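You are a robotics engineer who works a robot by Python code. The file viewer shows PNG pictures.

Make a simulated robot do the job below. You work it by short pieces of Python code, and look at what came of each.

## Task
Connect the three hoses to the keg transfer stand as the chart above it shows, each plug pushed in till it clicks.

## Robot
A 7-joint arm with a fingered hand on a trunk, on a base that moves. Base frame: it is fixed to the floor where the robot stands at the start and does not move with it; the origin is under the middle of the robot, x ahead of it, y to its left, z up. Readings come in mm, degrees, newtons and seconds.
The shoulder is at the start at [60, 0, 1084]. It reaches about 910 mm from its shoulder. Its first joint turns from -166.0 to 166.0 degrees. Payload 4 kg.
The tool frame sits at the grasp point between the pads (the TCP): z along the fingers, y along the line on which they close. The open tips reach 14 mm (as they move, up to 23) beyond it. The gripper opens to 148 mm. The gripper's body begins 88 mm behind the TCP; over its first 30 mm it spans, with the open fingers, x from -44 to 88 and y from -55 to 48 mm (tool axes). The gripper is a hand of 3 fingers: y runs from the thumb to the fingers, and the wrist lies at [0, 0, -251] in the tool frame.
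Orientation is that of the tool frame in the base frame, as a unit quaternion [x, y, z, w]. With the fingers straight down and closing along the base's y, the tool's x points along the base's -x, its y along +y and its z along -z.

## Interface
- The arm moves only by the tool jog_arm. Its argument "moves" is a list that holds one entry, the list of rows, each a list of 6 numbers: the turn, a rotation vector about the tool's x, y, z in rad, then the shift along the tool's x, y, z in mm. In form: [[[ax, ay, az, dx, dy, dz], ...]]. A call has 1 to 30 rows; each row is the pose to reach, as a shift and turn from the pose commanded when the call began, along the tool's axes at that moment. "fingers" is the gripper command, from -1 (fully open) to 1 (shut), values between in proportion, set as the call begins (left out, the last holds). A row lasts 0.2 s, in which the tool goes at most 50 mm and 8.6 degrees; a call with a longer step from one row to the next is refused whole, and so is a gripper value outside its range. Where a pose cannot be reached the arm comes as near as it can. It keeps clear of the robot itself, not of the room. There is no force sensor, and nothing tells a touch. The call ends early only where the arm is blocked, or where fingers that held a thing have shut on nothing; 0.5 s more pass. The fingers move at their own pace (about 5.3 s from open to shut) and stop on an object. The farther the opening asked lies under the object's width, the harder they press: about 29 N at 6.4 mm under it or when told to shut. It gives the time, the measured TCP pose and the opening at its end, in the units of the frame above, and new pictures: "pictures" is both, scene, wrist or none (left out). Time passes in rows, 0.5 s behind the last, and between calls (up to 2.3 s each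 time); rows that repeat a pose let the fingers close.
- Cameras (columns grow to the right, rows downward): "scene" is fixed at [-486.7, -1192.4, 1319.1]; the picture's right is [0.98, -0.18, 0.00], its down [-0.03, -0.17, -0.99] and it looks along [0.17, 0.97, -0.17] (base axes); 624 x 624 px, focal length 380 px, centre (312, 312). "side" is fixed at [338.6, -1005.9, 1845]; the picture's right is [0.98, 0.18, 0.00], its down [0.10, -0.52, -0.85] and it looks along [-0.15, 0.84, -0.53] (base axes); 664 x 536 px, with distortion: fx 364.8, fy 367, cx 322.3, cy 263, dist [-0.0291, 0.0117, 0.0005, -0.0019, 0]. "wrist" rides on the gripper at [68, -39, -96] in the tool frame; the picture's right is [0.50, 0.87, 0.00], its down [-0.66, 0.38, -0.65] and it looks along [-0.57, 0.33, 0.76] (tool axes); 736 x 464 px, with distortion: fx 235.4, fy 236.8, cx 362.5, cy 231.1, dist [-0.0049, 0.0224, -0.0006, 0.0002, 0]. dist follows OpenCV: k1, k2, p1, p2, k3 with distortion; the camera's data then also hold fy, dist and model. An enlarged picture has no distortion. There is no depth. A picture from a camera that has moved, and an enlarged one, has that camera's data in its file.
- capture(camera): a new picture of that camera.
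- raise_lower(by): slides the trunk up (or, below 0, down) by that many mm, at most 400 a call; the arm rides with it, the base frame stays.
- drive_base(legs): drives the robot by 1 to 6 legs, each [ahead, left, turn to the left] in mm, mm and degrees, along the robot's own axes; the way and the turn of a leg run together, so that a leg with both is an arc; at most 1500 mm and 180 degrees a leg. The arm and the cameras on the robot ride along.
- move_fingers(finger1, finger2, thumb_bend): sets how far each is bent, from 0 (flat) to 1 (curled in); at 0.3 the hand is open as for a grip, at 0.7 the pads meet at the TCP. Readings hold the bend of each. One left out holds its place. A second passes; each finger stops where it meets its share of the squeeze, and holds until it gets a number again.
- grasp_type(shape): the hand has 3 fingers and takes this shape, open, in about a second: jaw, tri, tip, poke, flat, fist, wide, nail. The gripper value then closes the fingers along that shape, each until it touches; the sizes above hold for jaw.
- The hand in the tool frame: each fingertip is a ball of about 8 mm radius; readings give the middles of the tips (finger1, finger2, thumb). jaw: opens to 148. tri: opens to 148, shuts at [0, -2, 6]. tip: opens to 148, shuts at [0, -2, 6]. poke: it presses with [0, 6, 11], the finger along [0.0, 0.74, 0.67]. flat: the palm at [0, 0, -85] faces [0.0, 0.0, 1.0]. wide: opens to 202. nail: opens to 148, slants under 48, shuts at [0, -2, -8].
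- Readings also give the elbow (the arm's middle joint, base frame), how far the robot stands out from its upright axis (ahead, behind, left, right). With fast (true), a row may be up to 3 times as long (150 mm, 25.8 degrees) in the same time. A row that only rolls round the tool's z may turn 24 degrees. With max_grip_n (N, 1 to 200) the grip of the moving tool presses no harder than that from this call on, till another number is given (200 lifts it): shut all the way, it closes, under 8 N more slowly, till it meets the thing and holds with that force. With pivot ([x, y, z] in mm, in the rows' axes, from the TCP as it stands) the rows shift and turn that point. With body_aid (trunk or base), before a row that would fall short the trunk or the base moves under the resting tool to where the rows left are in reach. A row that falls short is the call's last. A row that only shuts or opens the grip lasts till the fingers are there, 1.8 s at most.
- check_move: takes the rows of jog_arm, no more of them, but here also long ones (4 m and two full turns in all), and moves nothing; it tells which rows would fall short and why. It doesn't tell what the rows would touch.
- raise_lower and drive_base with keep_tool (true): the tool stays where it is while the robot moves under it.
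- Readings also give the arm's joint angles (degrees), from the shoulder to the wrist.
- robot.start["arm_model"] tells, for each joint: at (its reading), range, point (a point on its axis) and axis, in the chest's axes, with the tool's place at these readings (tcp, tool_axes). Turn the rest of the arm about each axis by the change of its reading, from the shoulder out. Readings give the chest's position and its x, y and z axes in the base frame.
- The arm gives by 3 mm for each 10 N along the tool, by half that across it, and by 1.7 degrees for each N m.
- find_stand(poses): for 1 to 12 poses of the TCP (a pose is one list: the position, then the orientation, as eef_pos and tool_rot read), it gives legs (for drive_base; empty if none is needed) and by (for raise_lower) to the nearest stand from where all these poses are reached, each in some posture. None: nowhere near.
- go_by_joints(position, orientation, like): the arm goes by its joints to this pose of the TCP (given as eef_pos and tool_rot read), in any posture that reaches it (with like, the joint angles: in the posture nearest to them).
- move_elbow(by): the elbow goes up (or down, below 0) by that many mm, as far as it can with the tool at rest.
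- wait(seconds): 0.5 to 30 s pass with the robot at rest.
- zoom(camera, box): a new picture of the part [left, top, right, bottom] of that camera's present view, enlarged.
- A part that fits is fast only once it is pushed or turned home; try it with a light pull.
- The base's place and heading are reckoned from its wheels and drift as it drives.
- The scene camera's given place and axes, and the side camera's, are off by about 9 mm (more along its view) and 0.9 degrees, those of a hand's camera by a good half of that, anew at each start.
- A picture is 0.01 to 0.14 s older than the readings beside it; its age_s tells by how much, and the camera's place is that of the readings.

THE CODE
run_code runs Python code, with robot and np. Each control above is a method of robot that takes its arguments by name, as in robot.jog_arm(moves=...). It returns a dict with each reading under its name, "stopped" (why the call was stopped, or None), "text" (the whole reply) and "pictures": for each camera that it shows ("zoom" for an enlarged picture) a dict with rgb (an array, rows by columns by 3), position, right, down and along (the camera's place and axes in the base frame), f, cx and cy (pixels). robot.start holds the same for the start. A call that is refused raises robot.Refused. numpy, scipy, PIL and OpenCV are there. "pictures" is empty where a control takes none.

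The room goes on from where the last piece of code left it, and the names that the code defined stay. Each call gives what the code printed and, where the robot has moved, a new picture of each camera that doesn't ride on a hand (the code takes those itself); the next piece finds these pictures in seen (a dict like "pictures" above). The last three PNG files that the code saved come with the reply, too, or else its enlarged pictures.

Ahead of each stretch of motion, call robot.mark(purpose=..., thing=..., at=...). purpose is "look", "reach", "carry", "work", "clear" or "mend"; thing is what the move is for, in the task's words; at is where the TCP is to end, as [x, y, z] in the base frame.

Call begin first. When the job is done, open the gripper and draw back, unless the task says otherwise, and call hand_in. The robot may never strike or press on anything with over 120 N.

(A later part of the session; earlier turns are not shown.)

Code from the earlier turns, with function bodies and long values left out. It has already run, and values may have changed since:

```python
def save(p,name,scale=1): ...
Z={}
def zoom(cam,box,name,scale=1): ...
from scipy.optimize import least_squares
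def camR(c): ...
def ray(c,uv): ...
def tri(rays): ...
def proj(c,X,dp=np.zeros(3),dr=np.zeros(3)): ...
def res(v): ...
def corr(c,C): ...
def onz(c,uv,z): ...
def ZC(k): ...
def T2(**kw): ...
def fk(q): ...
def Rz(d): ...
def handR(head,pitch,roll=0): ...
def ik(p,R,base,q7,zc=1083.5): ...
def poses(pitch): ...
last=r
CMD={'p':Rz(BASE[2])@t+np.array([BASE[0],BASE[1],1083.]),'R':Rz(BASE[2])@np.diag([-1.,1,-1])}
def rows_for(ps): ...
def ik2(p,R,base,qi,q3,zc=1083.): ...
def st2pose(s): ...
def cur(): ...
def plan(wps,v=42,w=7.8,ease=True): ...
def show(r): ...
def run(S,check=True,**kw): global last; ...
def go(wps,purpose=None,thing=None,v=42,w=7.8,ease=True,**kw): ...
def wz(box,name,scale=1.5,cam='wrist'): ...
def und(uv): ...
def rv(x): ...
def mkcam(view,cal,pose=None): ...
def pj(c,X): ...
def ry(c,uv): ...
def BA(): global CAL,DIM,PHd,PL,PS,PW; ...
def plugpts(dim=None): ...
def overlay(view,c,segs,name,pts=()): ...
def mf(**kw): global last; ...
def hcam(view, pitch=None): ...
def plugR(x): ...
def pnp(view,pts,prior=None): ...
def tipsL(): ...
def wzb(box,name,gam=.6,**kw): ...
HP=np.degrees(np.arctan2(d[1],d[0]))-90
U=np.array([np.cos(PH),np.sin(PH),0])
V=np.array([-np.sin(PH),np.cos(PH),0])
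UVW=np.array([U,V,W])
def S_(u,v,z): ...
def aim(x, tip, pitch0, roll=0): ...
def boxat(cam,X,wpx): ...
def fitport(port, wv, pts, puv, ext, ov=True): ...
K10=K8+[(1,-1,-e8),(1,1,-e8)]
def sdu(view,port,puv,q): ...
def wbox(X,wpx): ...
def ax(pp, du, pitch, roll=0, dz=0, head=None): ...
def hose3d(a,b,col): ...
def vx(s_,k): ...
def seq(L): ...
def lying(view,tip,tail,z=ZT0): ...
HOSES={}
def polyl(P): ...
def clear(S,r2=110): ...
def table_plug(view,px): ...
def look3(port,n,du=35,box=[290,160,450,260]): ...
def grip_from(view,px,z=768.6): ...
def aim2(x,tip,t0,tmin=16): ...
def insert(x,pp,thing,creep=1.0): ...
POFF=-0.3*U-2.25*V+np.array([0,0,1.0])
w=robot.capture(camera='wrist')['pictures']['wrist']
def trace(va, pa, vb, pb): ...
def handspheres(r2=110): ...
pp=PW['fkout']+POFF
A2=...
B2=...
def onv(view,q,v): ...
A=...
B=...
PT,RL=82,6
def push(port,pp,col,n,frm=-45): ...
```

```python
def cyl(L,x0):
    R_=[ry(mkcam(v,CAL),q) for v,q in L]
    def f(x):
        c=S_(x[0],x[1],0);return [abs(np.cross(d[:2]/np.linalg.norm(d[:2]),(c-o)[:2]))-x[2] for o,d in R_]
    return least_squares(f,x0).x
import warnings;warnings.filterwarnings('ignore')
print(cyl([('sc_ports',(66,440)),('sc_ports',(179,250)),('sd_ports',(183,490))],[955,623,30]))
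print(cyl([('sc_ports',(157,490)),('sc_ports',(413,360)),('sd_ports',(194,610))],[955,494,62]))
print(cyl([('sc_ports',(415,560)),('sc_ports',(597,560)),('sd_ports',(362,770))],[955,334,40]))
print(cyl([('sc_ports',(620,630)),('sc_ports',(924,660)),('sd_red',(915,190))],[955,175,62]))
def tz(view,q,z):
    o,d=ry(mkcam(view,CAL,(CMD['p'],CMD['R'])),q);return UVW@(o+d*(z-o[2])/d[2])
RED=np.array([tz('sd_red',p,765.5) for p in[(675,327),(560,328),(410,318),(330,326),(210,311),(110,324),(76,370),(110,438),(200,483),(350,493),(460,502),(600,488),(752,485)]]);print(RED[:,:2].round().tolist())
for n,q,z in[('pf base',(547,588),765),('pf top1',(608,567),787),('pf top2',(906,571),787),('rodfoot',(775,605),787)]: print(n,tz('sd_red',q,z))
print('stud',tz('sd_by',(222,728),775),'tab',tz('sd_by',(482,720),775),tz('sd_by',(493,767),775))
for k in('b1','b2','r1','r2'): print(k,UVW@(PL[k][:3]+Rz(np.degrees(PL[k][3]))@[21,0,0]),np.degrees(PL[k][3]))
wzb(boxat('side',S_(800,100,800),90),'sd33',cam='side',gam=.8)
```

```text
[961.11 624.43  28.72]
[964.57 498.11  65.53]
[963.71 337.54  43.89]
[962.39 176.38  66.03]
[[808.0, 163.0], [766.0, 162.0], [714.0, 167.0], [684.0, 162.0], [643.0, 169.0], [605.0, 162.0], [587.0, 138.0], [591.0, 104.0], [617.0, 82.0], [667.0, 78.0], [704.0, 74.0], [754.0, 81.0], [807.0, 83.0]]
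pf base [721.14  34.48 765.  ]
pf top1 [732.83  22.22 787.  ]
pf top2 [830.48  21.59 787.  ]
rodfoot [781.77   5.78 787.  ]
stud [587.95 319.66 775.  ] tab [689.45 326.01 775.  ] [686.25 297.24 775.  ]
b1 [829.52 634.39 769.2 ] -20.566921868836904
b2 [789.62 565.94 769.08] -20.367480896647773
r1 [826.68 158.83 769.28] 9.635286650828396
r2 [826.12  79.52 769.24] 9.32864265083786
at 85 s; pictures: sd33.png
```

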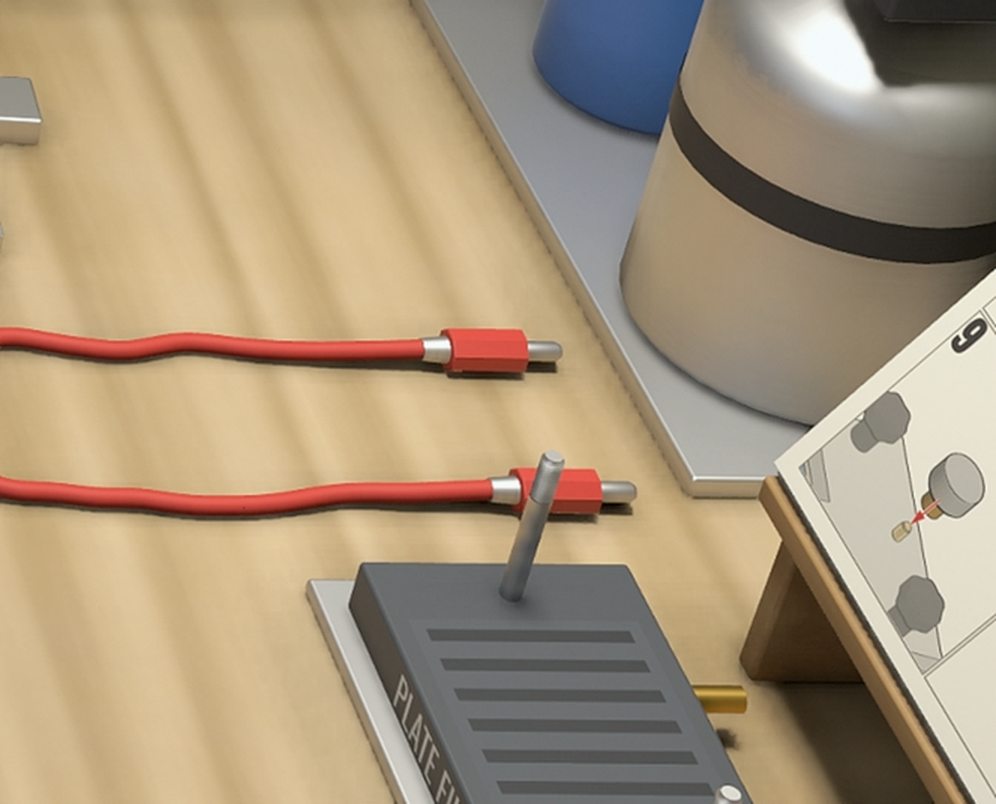

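```python
import inspect
def clear(S,r2=110,skip=0):
    hs=handspheres(r2);out={}
    for i,s in enumerate(S):
        if i<skip: continue
        p,R=st2pose(s);X=(hs[:,:3]@R.T+p)@UVW.T;r_=hs[:,3]
        def box(lo,hi): return (np.linalg.norm(np.maximum(np.maximum(np.array(lo)-X,X-np.array(hi)),0),axis=1)-r_).min()
        d={'heads':box([919,115,962],[1065,675,1027]),'table':(X[:,2]-r_-761).min(),'wall':(1065-X[:,0]-r_).min(),'plate':box([550,220,760],[670,418,790]),'base':box([884,85,760],[1065,672,771]),'rod':box([774,-2,760],[786,10,860]),'pf':box([715,-200,760],[835,30,790]),'easel':box([865,-400,760],[1065,25,1100])}
        d['kegs']=min((np.hypot(np.maximum(np.hypot(X[:,0]-963,X[:,1]-v)-rr,0),np.maximum(X[:,2]-950,0))-r_).min() for v,rr in[(175,66),(335,44),(495,66),(623,30)])
        for k,P in HOSES.items(): d[k]=(np.linalg.norm(X[:,None]-P[None],axis=2)-r_[:,None]-4).min()
        for k in d:
            if k not in out or d[k]<out[k][0]: out[k]=(round(float(d[k])),i)
    print(len(S),'rows; clearance',{k:v for k,v in out.items() if v[0]<45});return {k:v[0] for k,v in out.items()}
HOSES['ya']=polyl(np.r_[[[919,463,985]],A+[9,1,4]]);HOSES['yb']=polyl(np.r_[[[919,364,985]],B])
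def release(col):
    robot.mark(purpose='clear',thing=col+' hose plug',at=[float(a) for a in (CMD['p']+[0,0,70]).round()])
    mf(finger1=0.615,thumb_bend=0.615,finger2=0.03)
h=np.degrees(PL['b1'][3]);g=PL['b1'][:3]+Rz(h)@[21,0,0]+POFF*[1,1,0]
WP=[(S_(865,464,1070),HP,52,3),(S_(770,600,1070),-5,28),(S_(770,660,900),h,26),(g+[0,0,40],h,26)]
c=clear(plan(WP),skip=2);assert min(c.values())>0
release('yellow')
go(WP,'reach','blue hose plug')
wzb(wbox(g,200)+np.array([0,25,0,25]),'w34',gam=.7)
```

```text
16 rows; clearance {'heads': (33, 12), 'table': (37, 15), 'kegs': (22, 15), 'ya': (26, 2)}
t 86.0 stopped None err uvw [-1.95 -1.65  0.17] rot err [-0.09 -0.08 -0.13] q [44.3, 39.6, 10.0, 125.2, -155.4, 70.2, 113.6] chest [219.2, 293.4, 1083.1]
  bend [0.6, 0.38, 0.6] open 29.1 tips(F,L,up) [[-12.6, 21.4, -5.9], [66.0, -0.2, -11.1], [-12.3, -21.3, -6.0]] g uvw [877.97 462.83 976.04]
t 89.7 stopped None err uvw [-1.5  -2.7  -0.11] rot err [0.12 0.08 0.03] q [25.3, 59.8, 9.8, 70.4, -44.9, 49.2, 38.3] chest [219.1, 293.5, 1083.4]
  bend [0.61, 0.02, 0.61] open 28.5 tips(F,L,up) [[-12.6, 21.4, -5.9], [110.9, 0.2, 13.1], [-12.3, -21.3, -6.0]] g uvw [829.22 632.14 809.2 ]
at 90 s; pictures: scene, side, w34.png
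```

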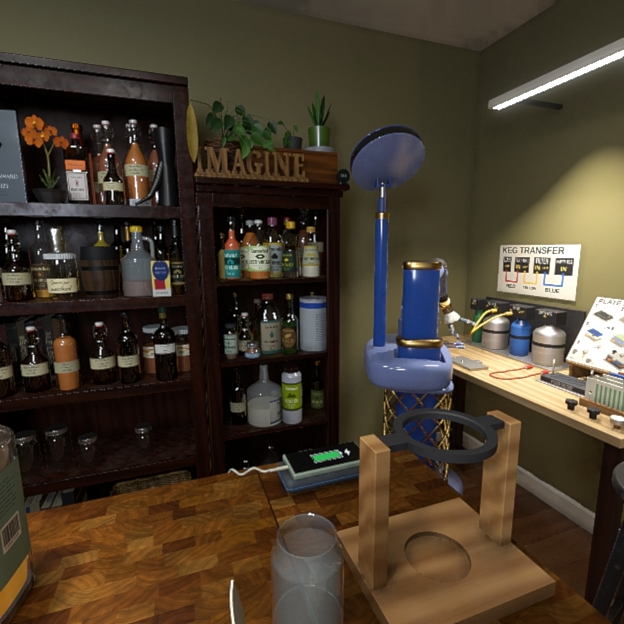

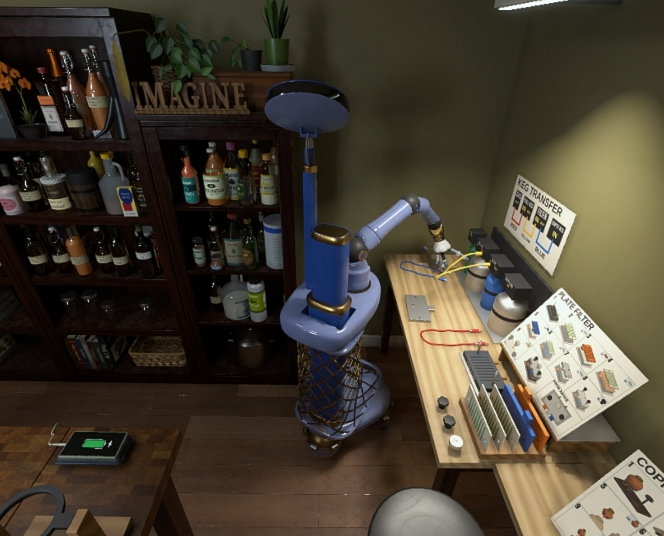

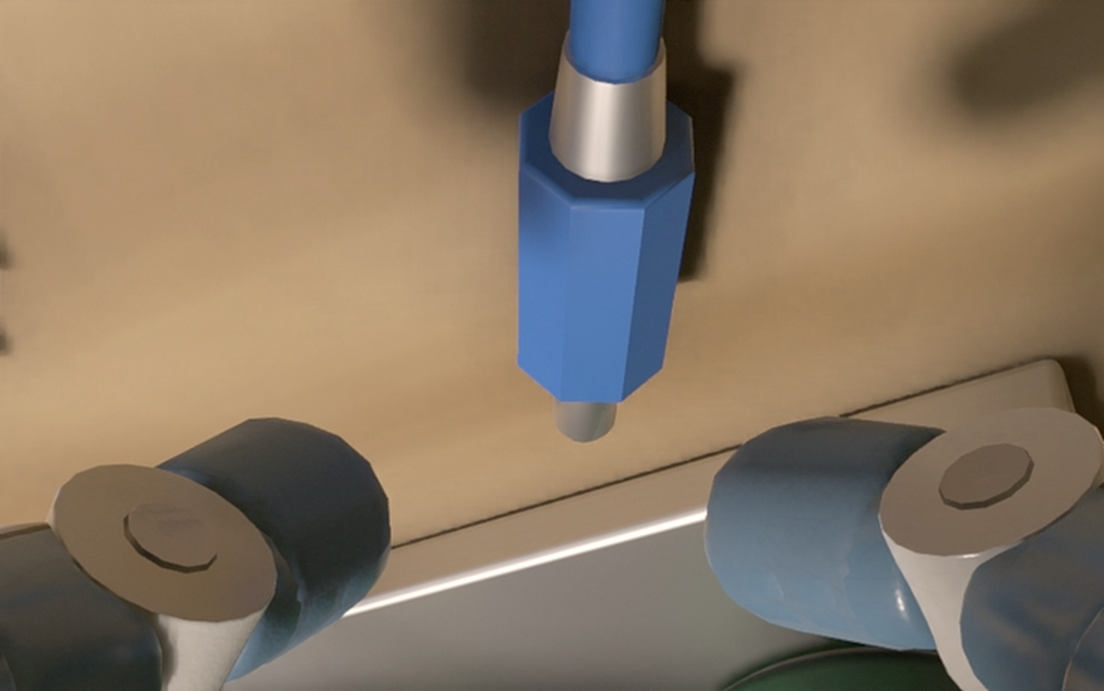

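```python
g,h=grip_from('w34',[(560,401),(623,401),(518,365),(662,367),(570,208),(644,210),(518,167),(695,172)])
def pick(g,h,t,thing):
    go([(g+[0,0,18],h,t),(g,h,t)],'reach',thing,v=18)
    mf(finger1=0.70,thumb_bend=0.685);print(tipsL())
WP=[(S_(815,643,830),h,27),(S_(770,650,900),h+5,34),(S_(790,640,1120),0,58),(S_(740,620,1310),HP,72)]
S=plan(WP+[(S_(690,560,1320),HP,72),(S_(690,250,1320),HP,72)]);clear(S);print(robot.check_move(moves=[rows_for([st2pose(s) for s in S[:30]])])['text'])
pick(g,h,26,'blue hose plug')
wzb([285,150,445,250],'w35a',gam=.8)
assert 12.5<last['opening']<15.5
go(WP,'carry','blue hose',v=42)
wzb([285,150,445,250],'w35',gam=.8);wzb([350,130,560,330],'sd35',cam='side',gam=.8);print(tipsL())
```

```text
plug x,y,z,yaw,noseup,roll [  1.94   5.19 -39.92  -0.74  -0.11  -0.03] rms 0.62
plug x,y,z,yaw,noseup,roll [  2.1    5.2  -40.06  -0.74  -0.    -0.  ] rms 0.59
g uvw [833.61 635.62 769.14] head -21.306950349351485
23 rows; clearance {'heads': (40, 1), 'kegs': (27, 0)}
every row is in reach
fingertips at the last pose, as now bent (base frame): [[638.0, 376.0, 1318.0], [661.0, 357.0, 1442.0], [645.0, 332.0, 1318.0]]
t 91.0 stopped None err uvw [-1.34 -3.02  2.49] rot err [0.21 0.17 0.15] q [24.4, 65.3, 8.5, 66.4, -45.1, 47.7, 39.4] chest [218.9, 293.1, 1083.5]
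  bend [0.61, 0.02, 0.61] open 28.1 tips(F,L,up) [[-11.5, 22.0, -6.4], [110.9, 0.2, 13.1], [-12.8, -21.9, -5.9]] g uvw [833.26 635.8  768.6 ]
t 92.3 stopped None err uvw [ 0.24 -2.66  2.69] rot err [-0.02 -0.07 -0.14] q [24.2, 65.5, 8.5, 66.0, -45.0, 48.0, 39.7] chest [219.1, 293.4, 1083.3]
  bend [0.66, 0.02, 0.63] open 14.0 tips(F,L,up) [[-3.7, 12.8, -9.1], [110.9, 0.2, 13.1], [-8.3, -15.9, -4.9]] g uvw [833.26 635.8  768.6 ]
[[  6.47  12.77  -0.29]
 [ 99.79   0.15  69.92]
 [  0.47 -15.85   1.45]]
t 95.9 stopped None err uvw [-1.96 -3.13 -0.49] rot err [-0.02  0.13  0.01] q [4.3, 1.6, 1.3, 98.4, -74.8, 55.5, 29.6] chest [219.2, 293.5, 1082.9]
  bend [0.64, 0.02, 0.66] open 12.5 tips(F,L,up) [[-6.9, 14.8, -11.6], [110.9, 0.2, 13.1], [-7.1, -11.9, -5.0]] g uvw [ 740.  620. 1310.]
[[  6.1   14.84   0.64]
 [ 19.02   0.15 120.35]
 [ -0.23 -11.85   2.52]]
at 98 s; pictures: scene, side, w35a.png, w35.png, sd35.png
```

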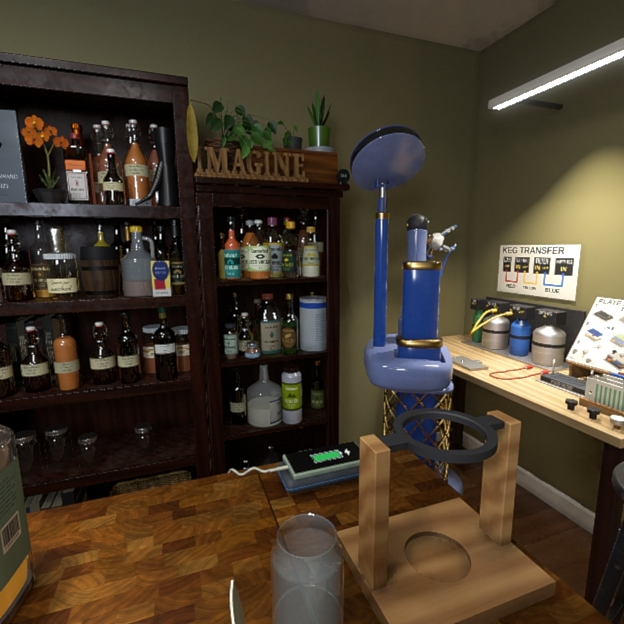

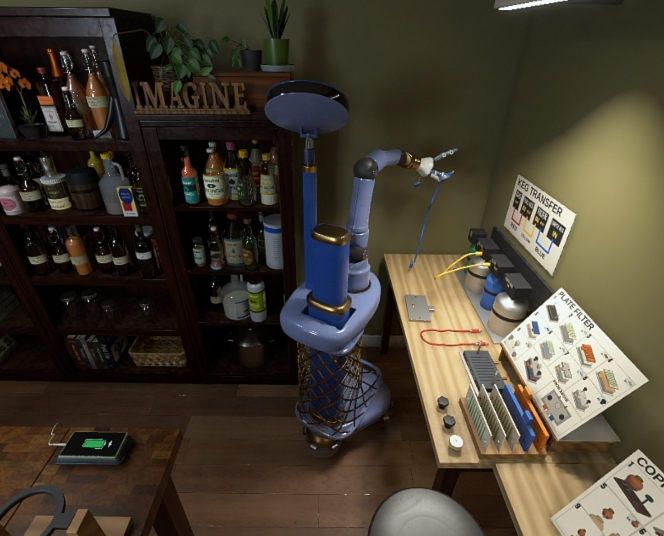

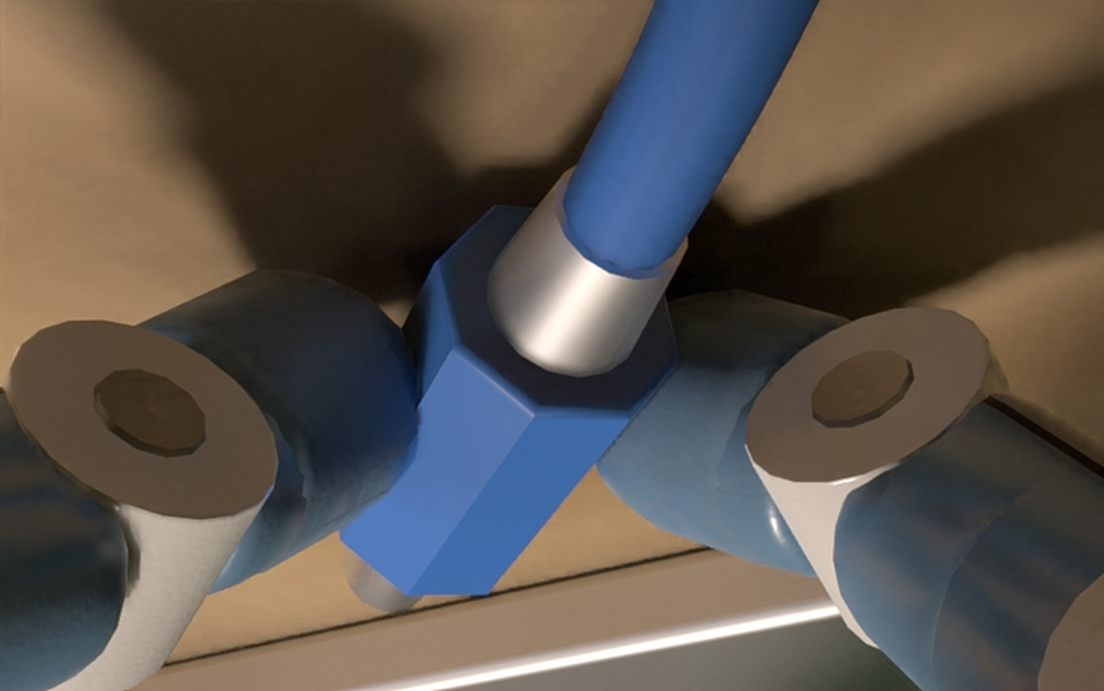

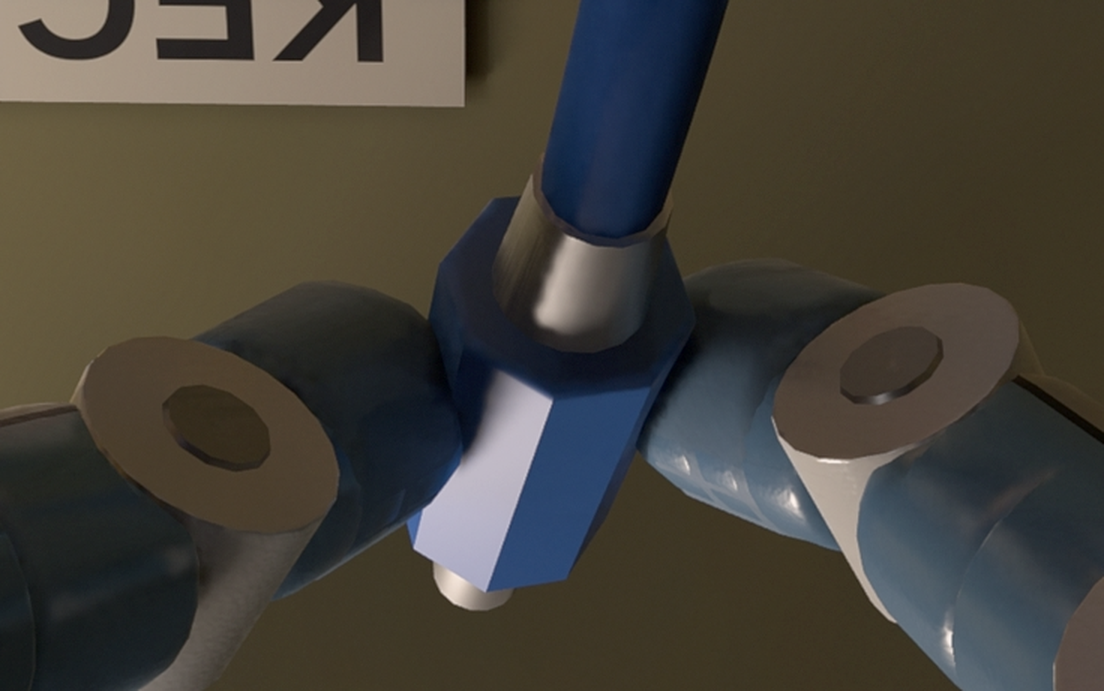

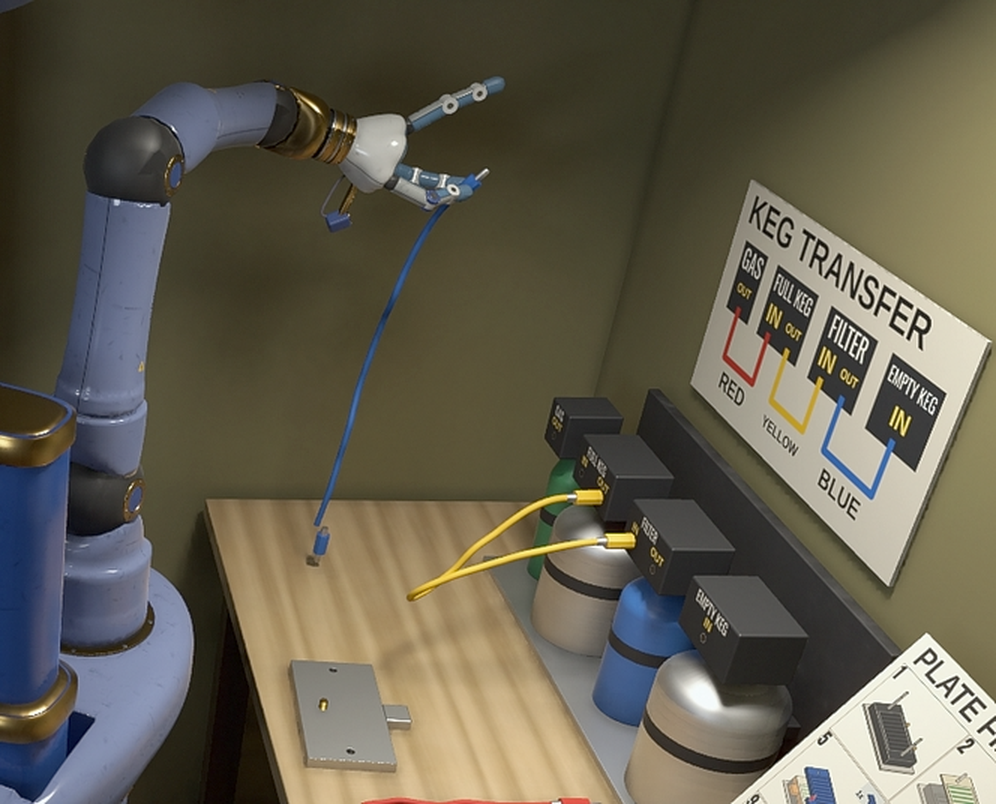

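```python
x=pnp('w35',[(k,p) for k,p in zip(K10,[(487,592),(567,579),(415,548),None,(553,400),(650,390),(463,350),(694,320),(440,266),None]) if p])
wzb([385,225,445,285],'sd36',cam='side',gam=.8)
wzb([400,220,520,360],'sc36',cam='scene',gam=.8)
w=robot.capture(camera='wrist')['pictures']['wrist'];save(w,'w.png',1.5)
for v in(560,590,620,650): print([onv('sd35',q,v).round().tolist() for q in[(445,208),(400,282),(358,395),(317,525),(318,563)]])
```

```text
plug x,y,z,yaw,noseup,roll [  5.26   0.74   1.39 -14.38  48.61  -4.48] rms 0.8
[[704.0, 560.0, 1306.0], [667.0, 560.0, 1217.0], [640.0, 560.0, 1071.0], [615.0, 560.0, 885.0], [624.0, 560.0, 827.0]]
[[714.0, 590.0, 1296.0], [677.0, 590.0, 1205.0], [649.0, 590.0, 1056.0], [624.0, 590.0, 867.0], [633.0, 590.0, 808.0]]
[[724.0, 620.0, 1286.0], [686.0, 620.0, 1193.0], [658.0, 620.0, 1042.0], [632.0, 620.0, 849.0], [642.0, 620.0, 789.0]]
[[734.0, 650.0, 1276.0], [696.0, 650.0, 1182.0], [667.0, 650.0, 1027.0], [641.0, 650.0, 831.0], [650.0, 650.0, 770.0]]
at 103 s; pictures: sd36.png, sc36.png, w.png
```

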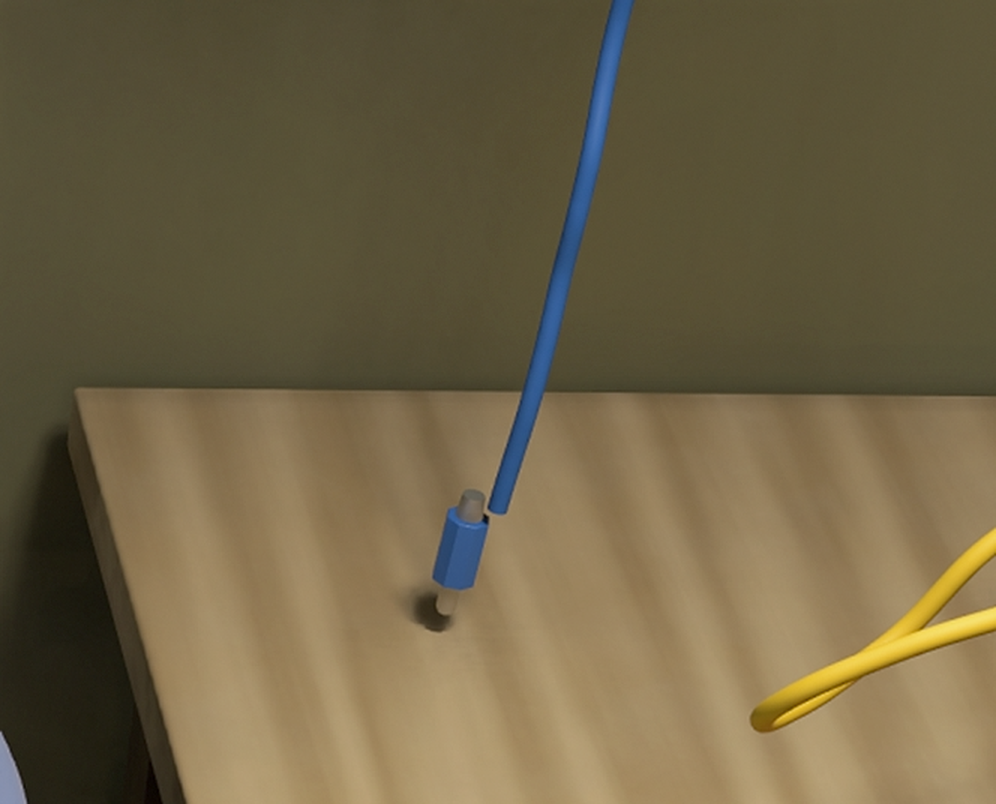

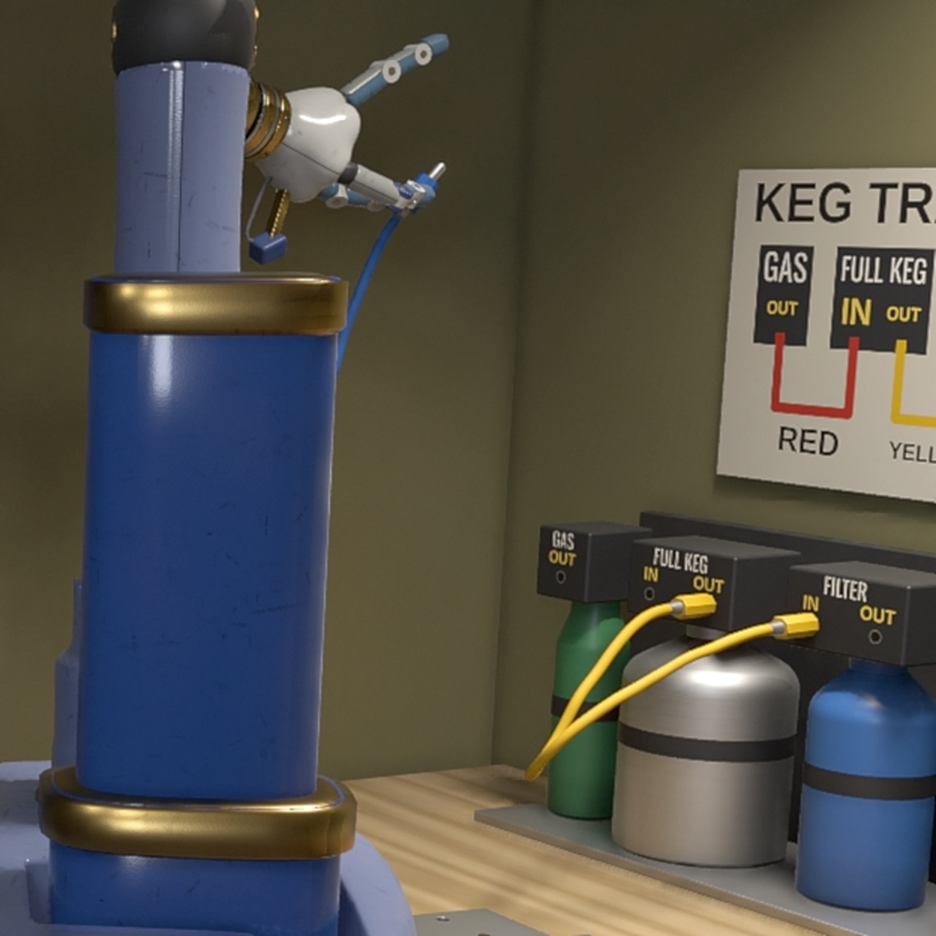

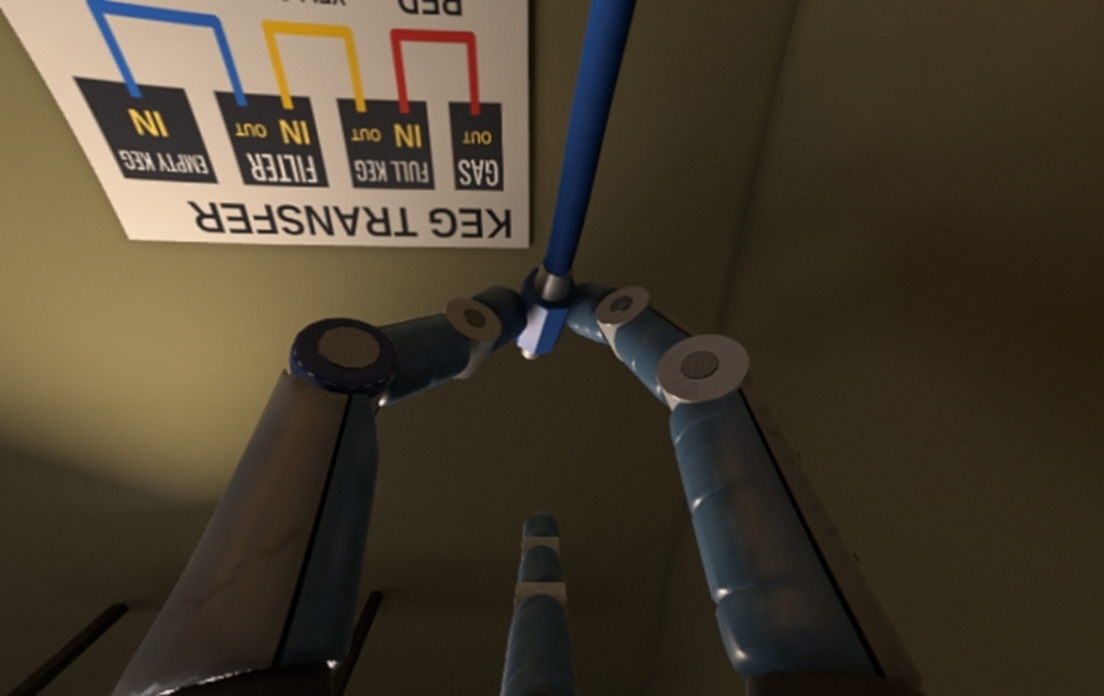

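```python
print(tz('sd36',(435,622),761),tz('sd35',(313,560),761))
WP=[(S_(705,540,1360),HP,72),(S_(705,190,1360),HP,72),(S_(733,75,1345),HP,72),(S_(735,72,1297),HP,72)]
go(WP,'carry','blue hose',v=40)
wzb(boxat('side',S_(680,120,800),60),'sd37',cam='side',gam=.8);wzb(boxat('scene',S_(680,120,950),150),'sc37',cam='scene',gam=.8);wzb([285,150,445,250],'w37',gam=.8)
```

```text
[644.05 648.64 761.  ] [648.94 671.75 761.  ]
would fall short: row 16, 17 (row 16: the arm would meet the robot's body; short by 18.0 mm and 0.0 degrees; another posture of the arm reaches the last pose; with body_aid the robot looks for a place from which the rows are in reach)
fingertips at the last pose, as now bent (base frame): [[718.0, 201.0, 1299.0], [734.0, 188.0, 1419.0], [716.0, 173.0, 1300.0]]
Traceback (most recent call last):
  File "code66", line 4, in <module>
    go(WP,'carry','blue hose',v=40)
    ~~^^^^^^^^^^^^^^^^^^^^^^^^^^^^^
  File "code15", line 42, in go
    return run(S,**kw)
  File "code15", line 33, in run
    if not t.startswith('every row'): print(t);raise RuntimeError('reach')
                                               ^^^^^^^^^^^^^^^^^^^^^^^^^^^
RuntimeError: reach
at 103 s; pictures: scene, side
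```

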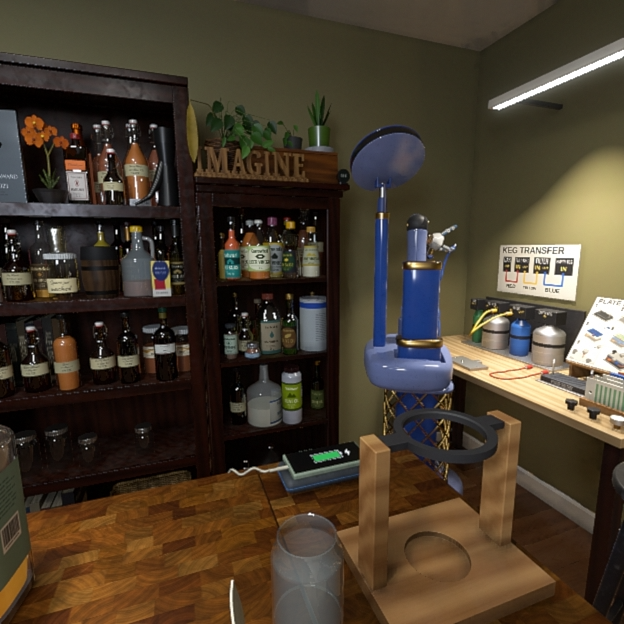

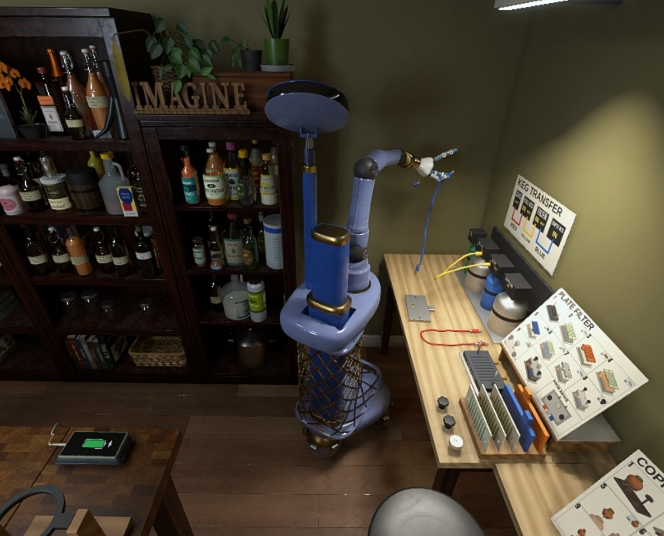

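```python
def chk(S): return robot.check_move(moves=[rows_for([st2pose(s) for s in S[:30]])])['text'].split('\n')[0]
for pt,uu,hd in[(64,715,HP),(58,725,HP),(64,715,30),(64,715,-15),(55,730,20)]:
    WP=[(S_(uu,540,1355),HP,pt),(S_(uu,190,1355),hd,pt),(S_(uu+12,75,1340),hd,pt),(S_(uu+12,72,1290),hd,pt)]
    print(pt,uu,hd,chk(plan(WP,v=40)))
```

```text
64 715 9.046018519731916 every row is in reach
58 725 9.046018519731916 every row is in reach
64 715 30 every row is in reach
64 715 -15 every row is in reach
55 730 20 every row is in reach
at 108 s; pictures: scene, side
```

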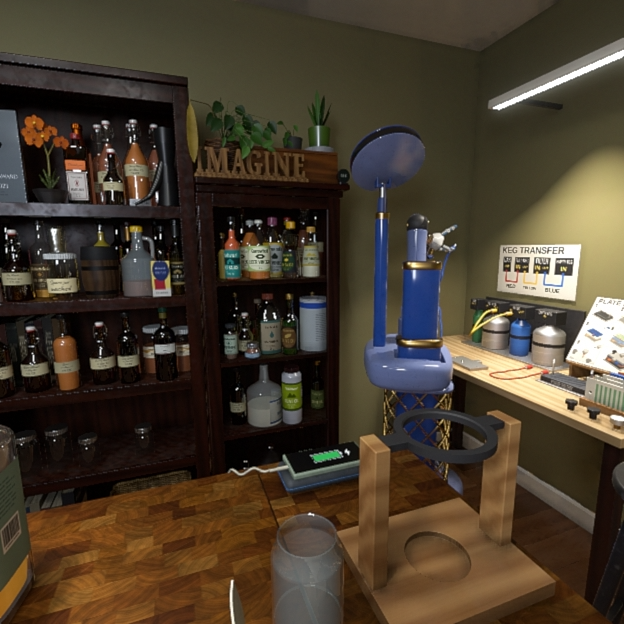

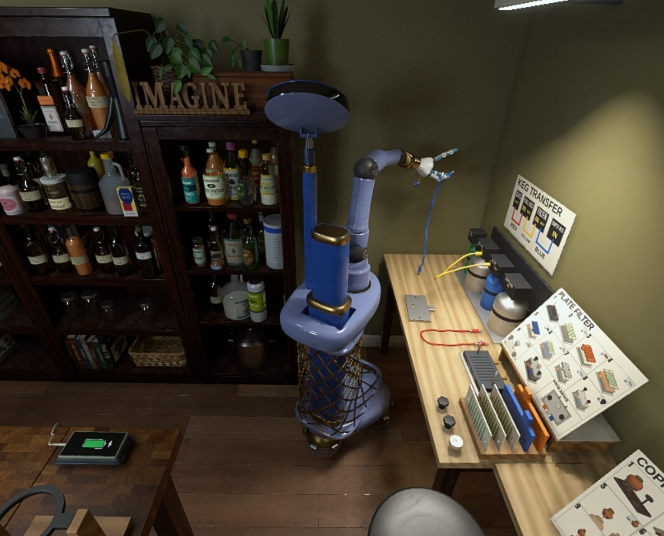

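```python
WP=[(S_(712,540,1355),HP,64),(S_(712,190,1355),HP,64),(S_(722,88,1340),HP,64),(S_(722,85,1288),HP,64)]
go(WP,'carry','blue hose',v=40)
wzb(boxat('side',S_(680,120,800),60),'sd37',cam='side',gam=.8);wzb(boxat('scene',S_(680,120,1000),170),'sc37',cam='scene',gam=.8);wzb([285,150,445,250],'w37',gam=.8)
```

```text
t 113.3 stopped None err uvw [-0.39 -4.35 -0.58] rot err [ 0.03 -0.09 -0.11] q [18.3, -34.3, -58.5, 108.7, -5.4, 29.3, -86.0] chest [219.2, 293.3, 1083.2]
  bend [0.64, 0.02, 0.66] open 12.5 tips(F,L,up) [[-6.9, 14.8, -11.6], [110.9, 0.2, 13.1], [-7.1, -11.9, -5.0]] g uvw [ 722.   85. 1288.]
at 114 s; pictures: scene, side, sd37.png, sc37.png, w37.png
```

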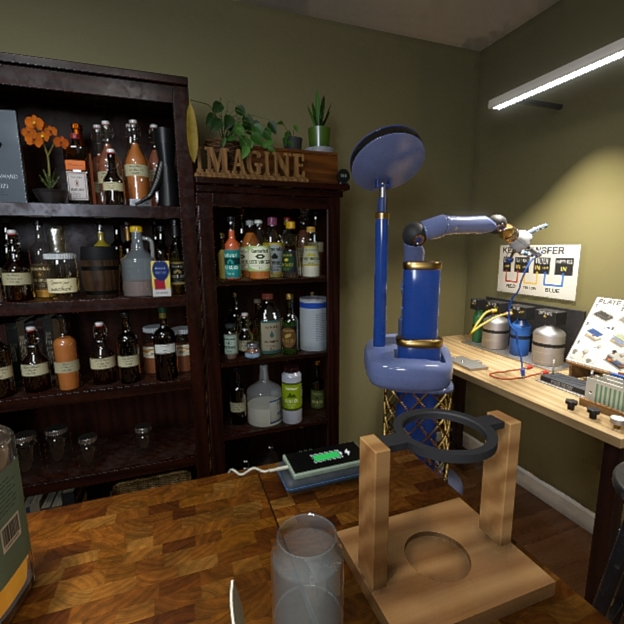

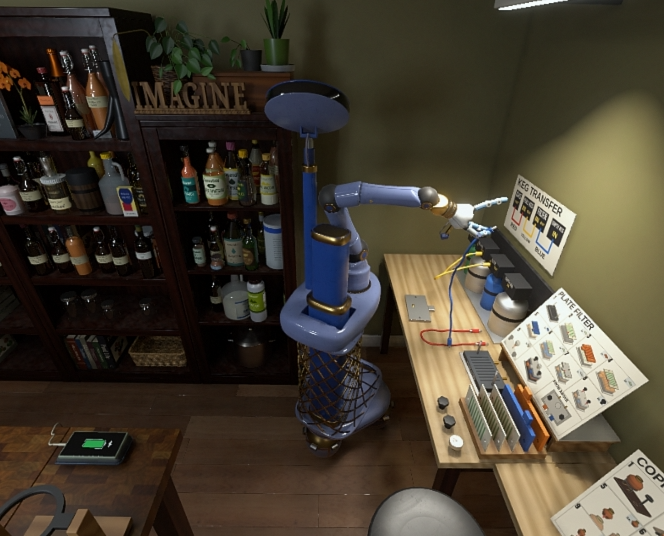

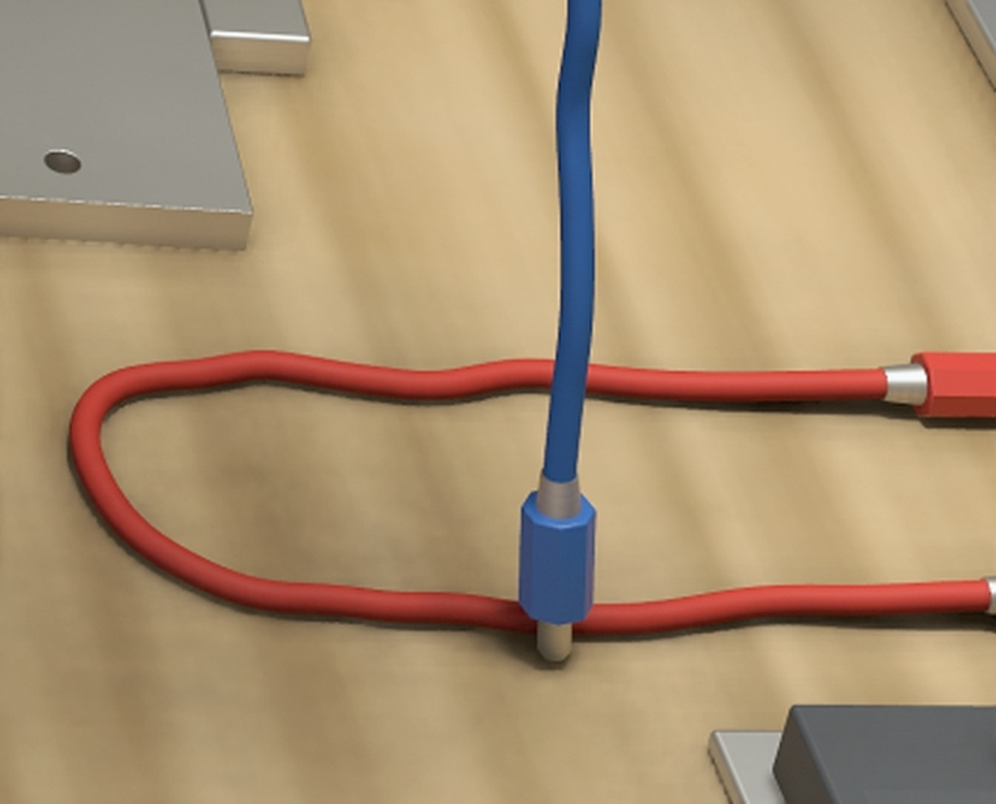

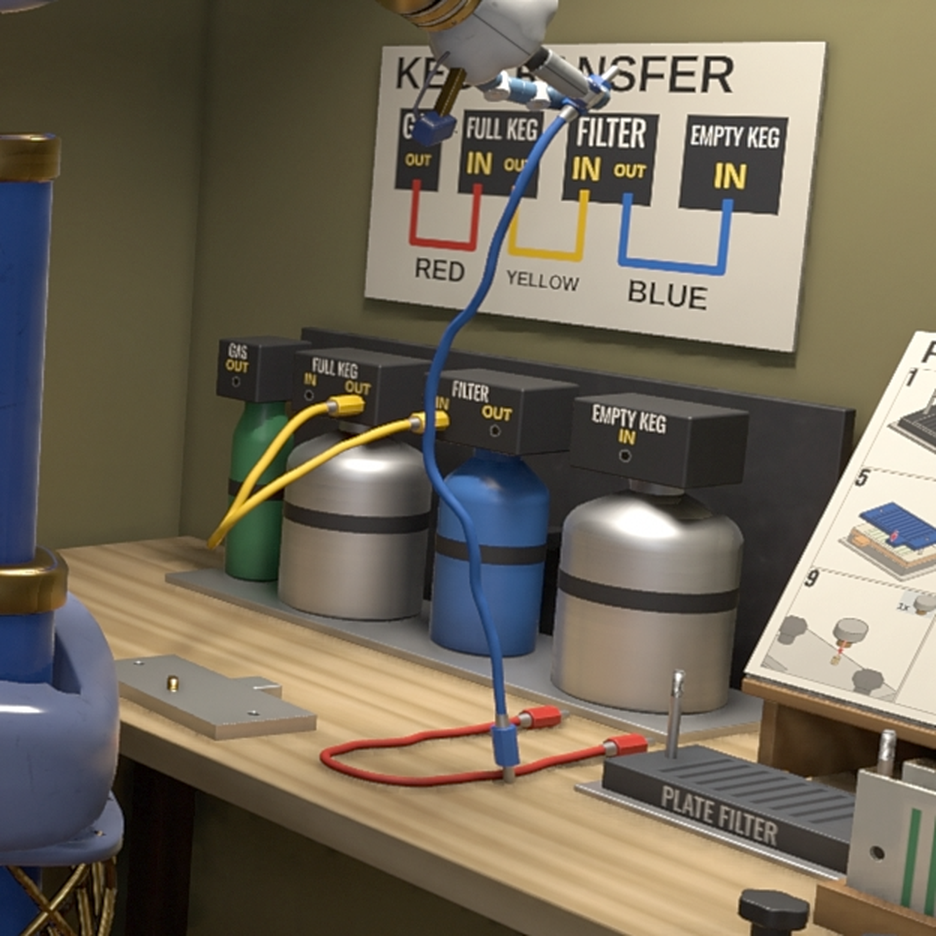

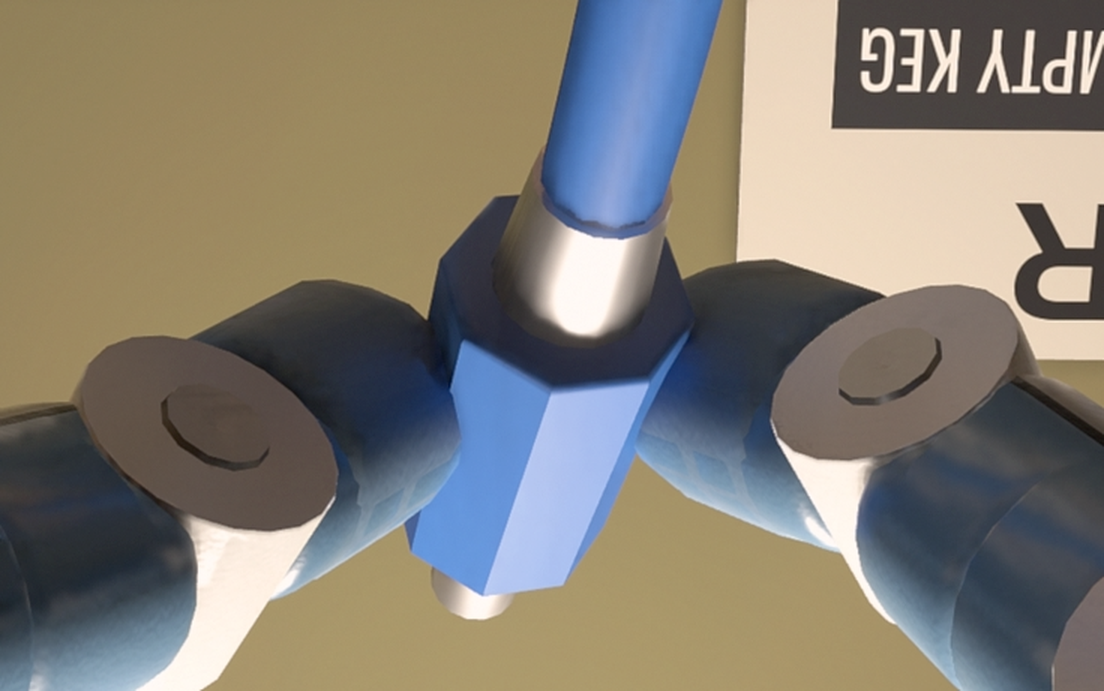

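```python
print(tz('sd37',(553,655),762))
robot.mark(purpose='carry',thing='blue hose',at=[float(a) for a in S_(740,120,1265).round()])
run(seq([(S_(u,v,z),HP,t,0) for u,v,z,t in[(724,86,1322,64),(727,90,1304,64),(732,100,1278,63),(742,120,1262,61)]]))
wzb(boxat('side',S_(680,120,800),60),'sd38',cam='side',gam=.8);wzb(boxat('scene',S_(680,120,1000),170),'sc38',cam='scene',gam=.8)
```

```text
[690.39  64.32 762.  ]
t 114.8 stopped None err uvw [ 0.19 -0.6  -0.43] rot err [ 0.25 -0.15 -0.18] q [18.2, -29.1, -56.6, 112.1, -5.0, 25.9, -81.6] chest [219.0, 293.0, 1083.2]
  bend [0.64, 0.02, 0.66] open 12.5 tips(F,L,up) [[-6.9, 14.8, -11.6], [110.9, 0.2, 13.1], [-7.6, -12.4, -4.9]] g uvw [ 742.  120. 1262.]
at 116 s; pictures: scene, side, sd38.png, sc38.png
```

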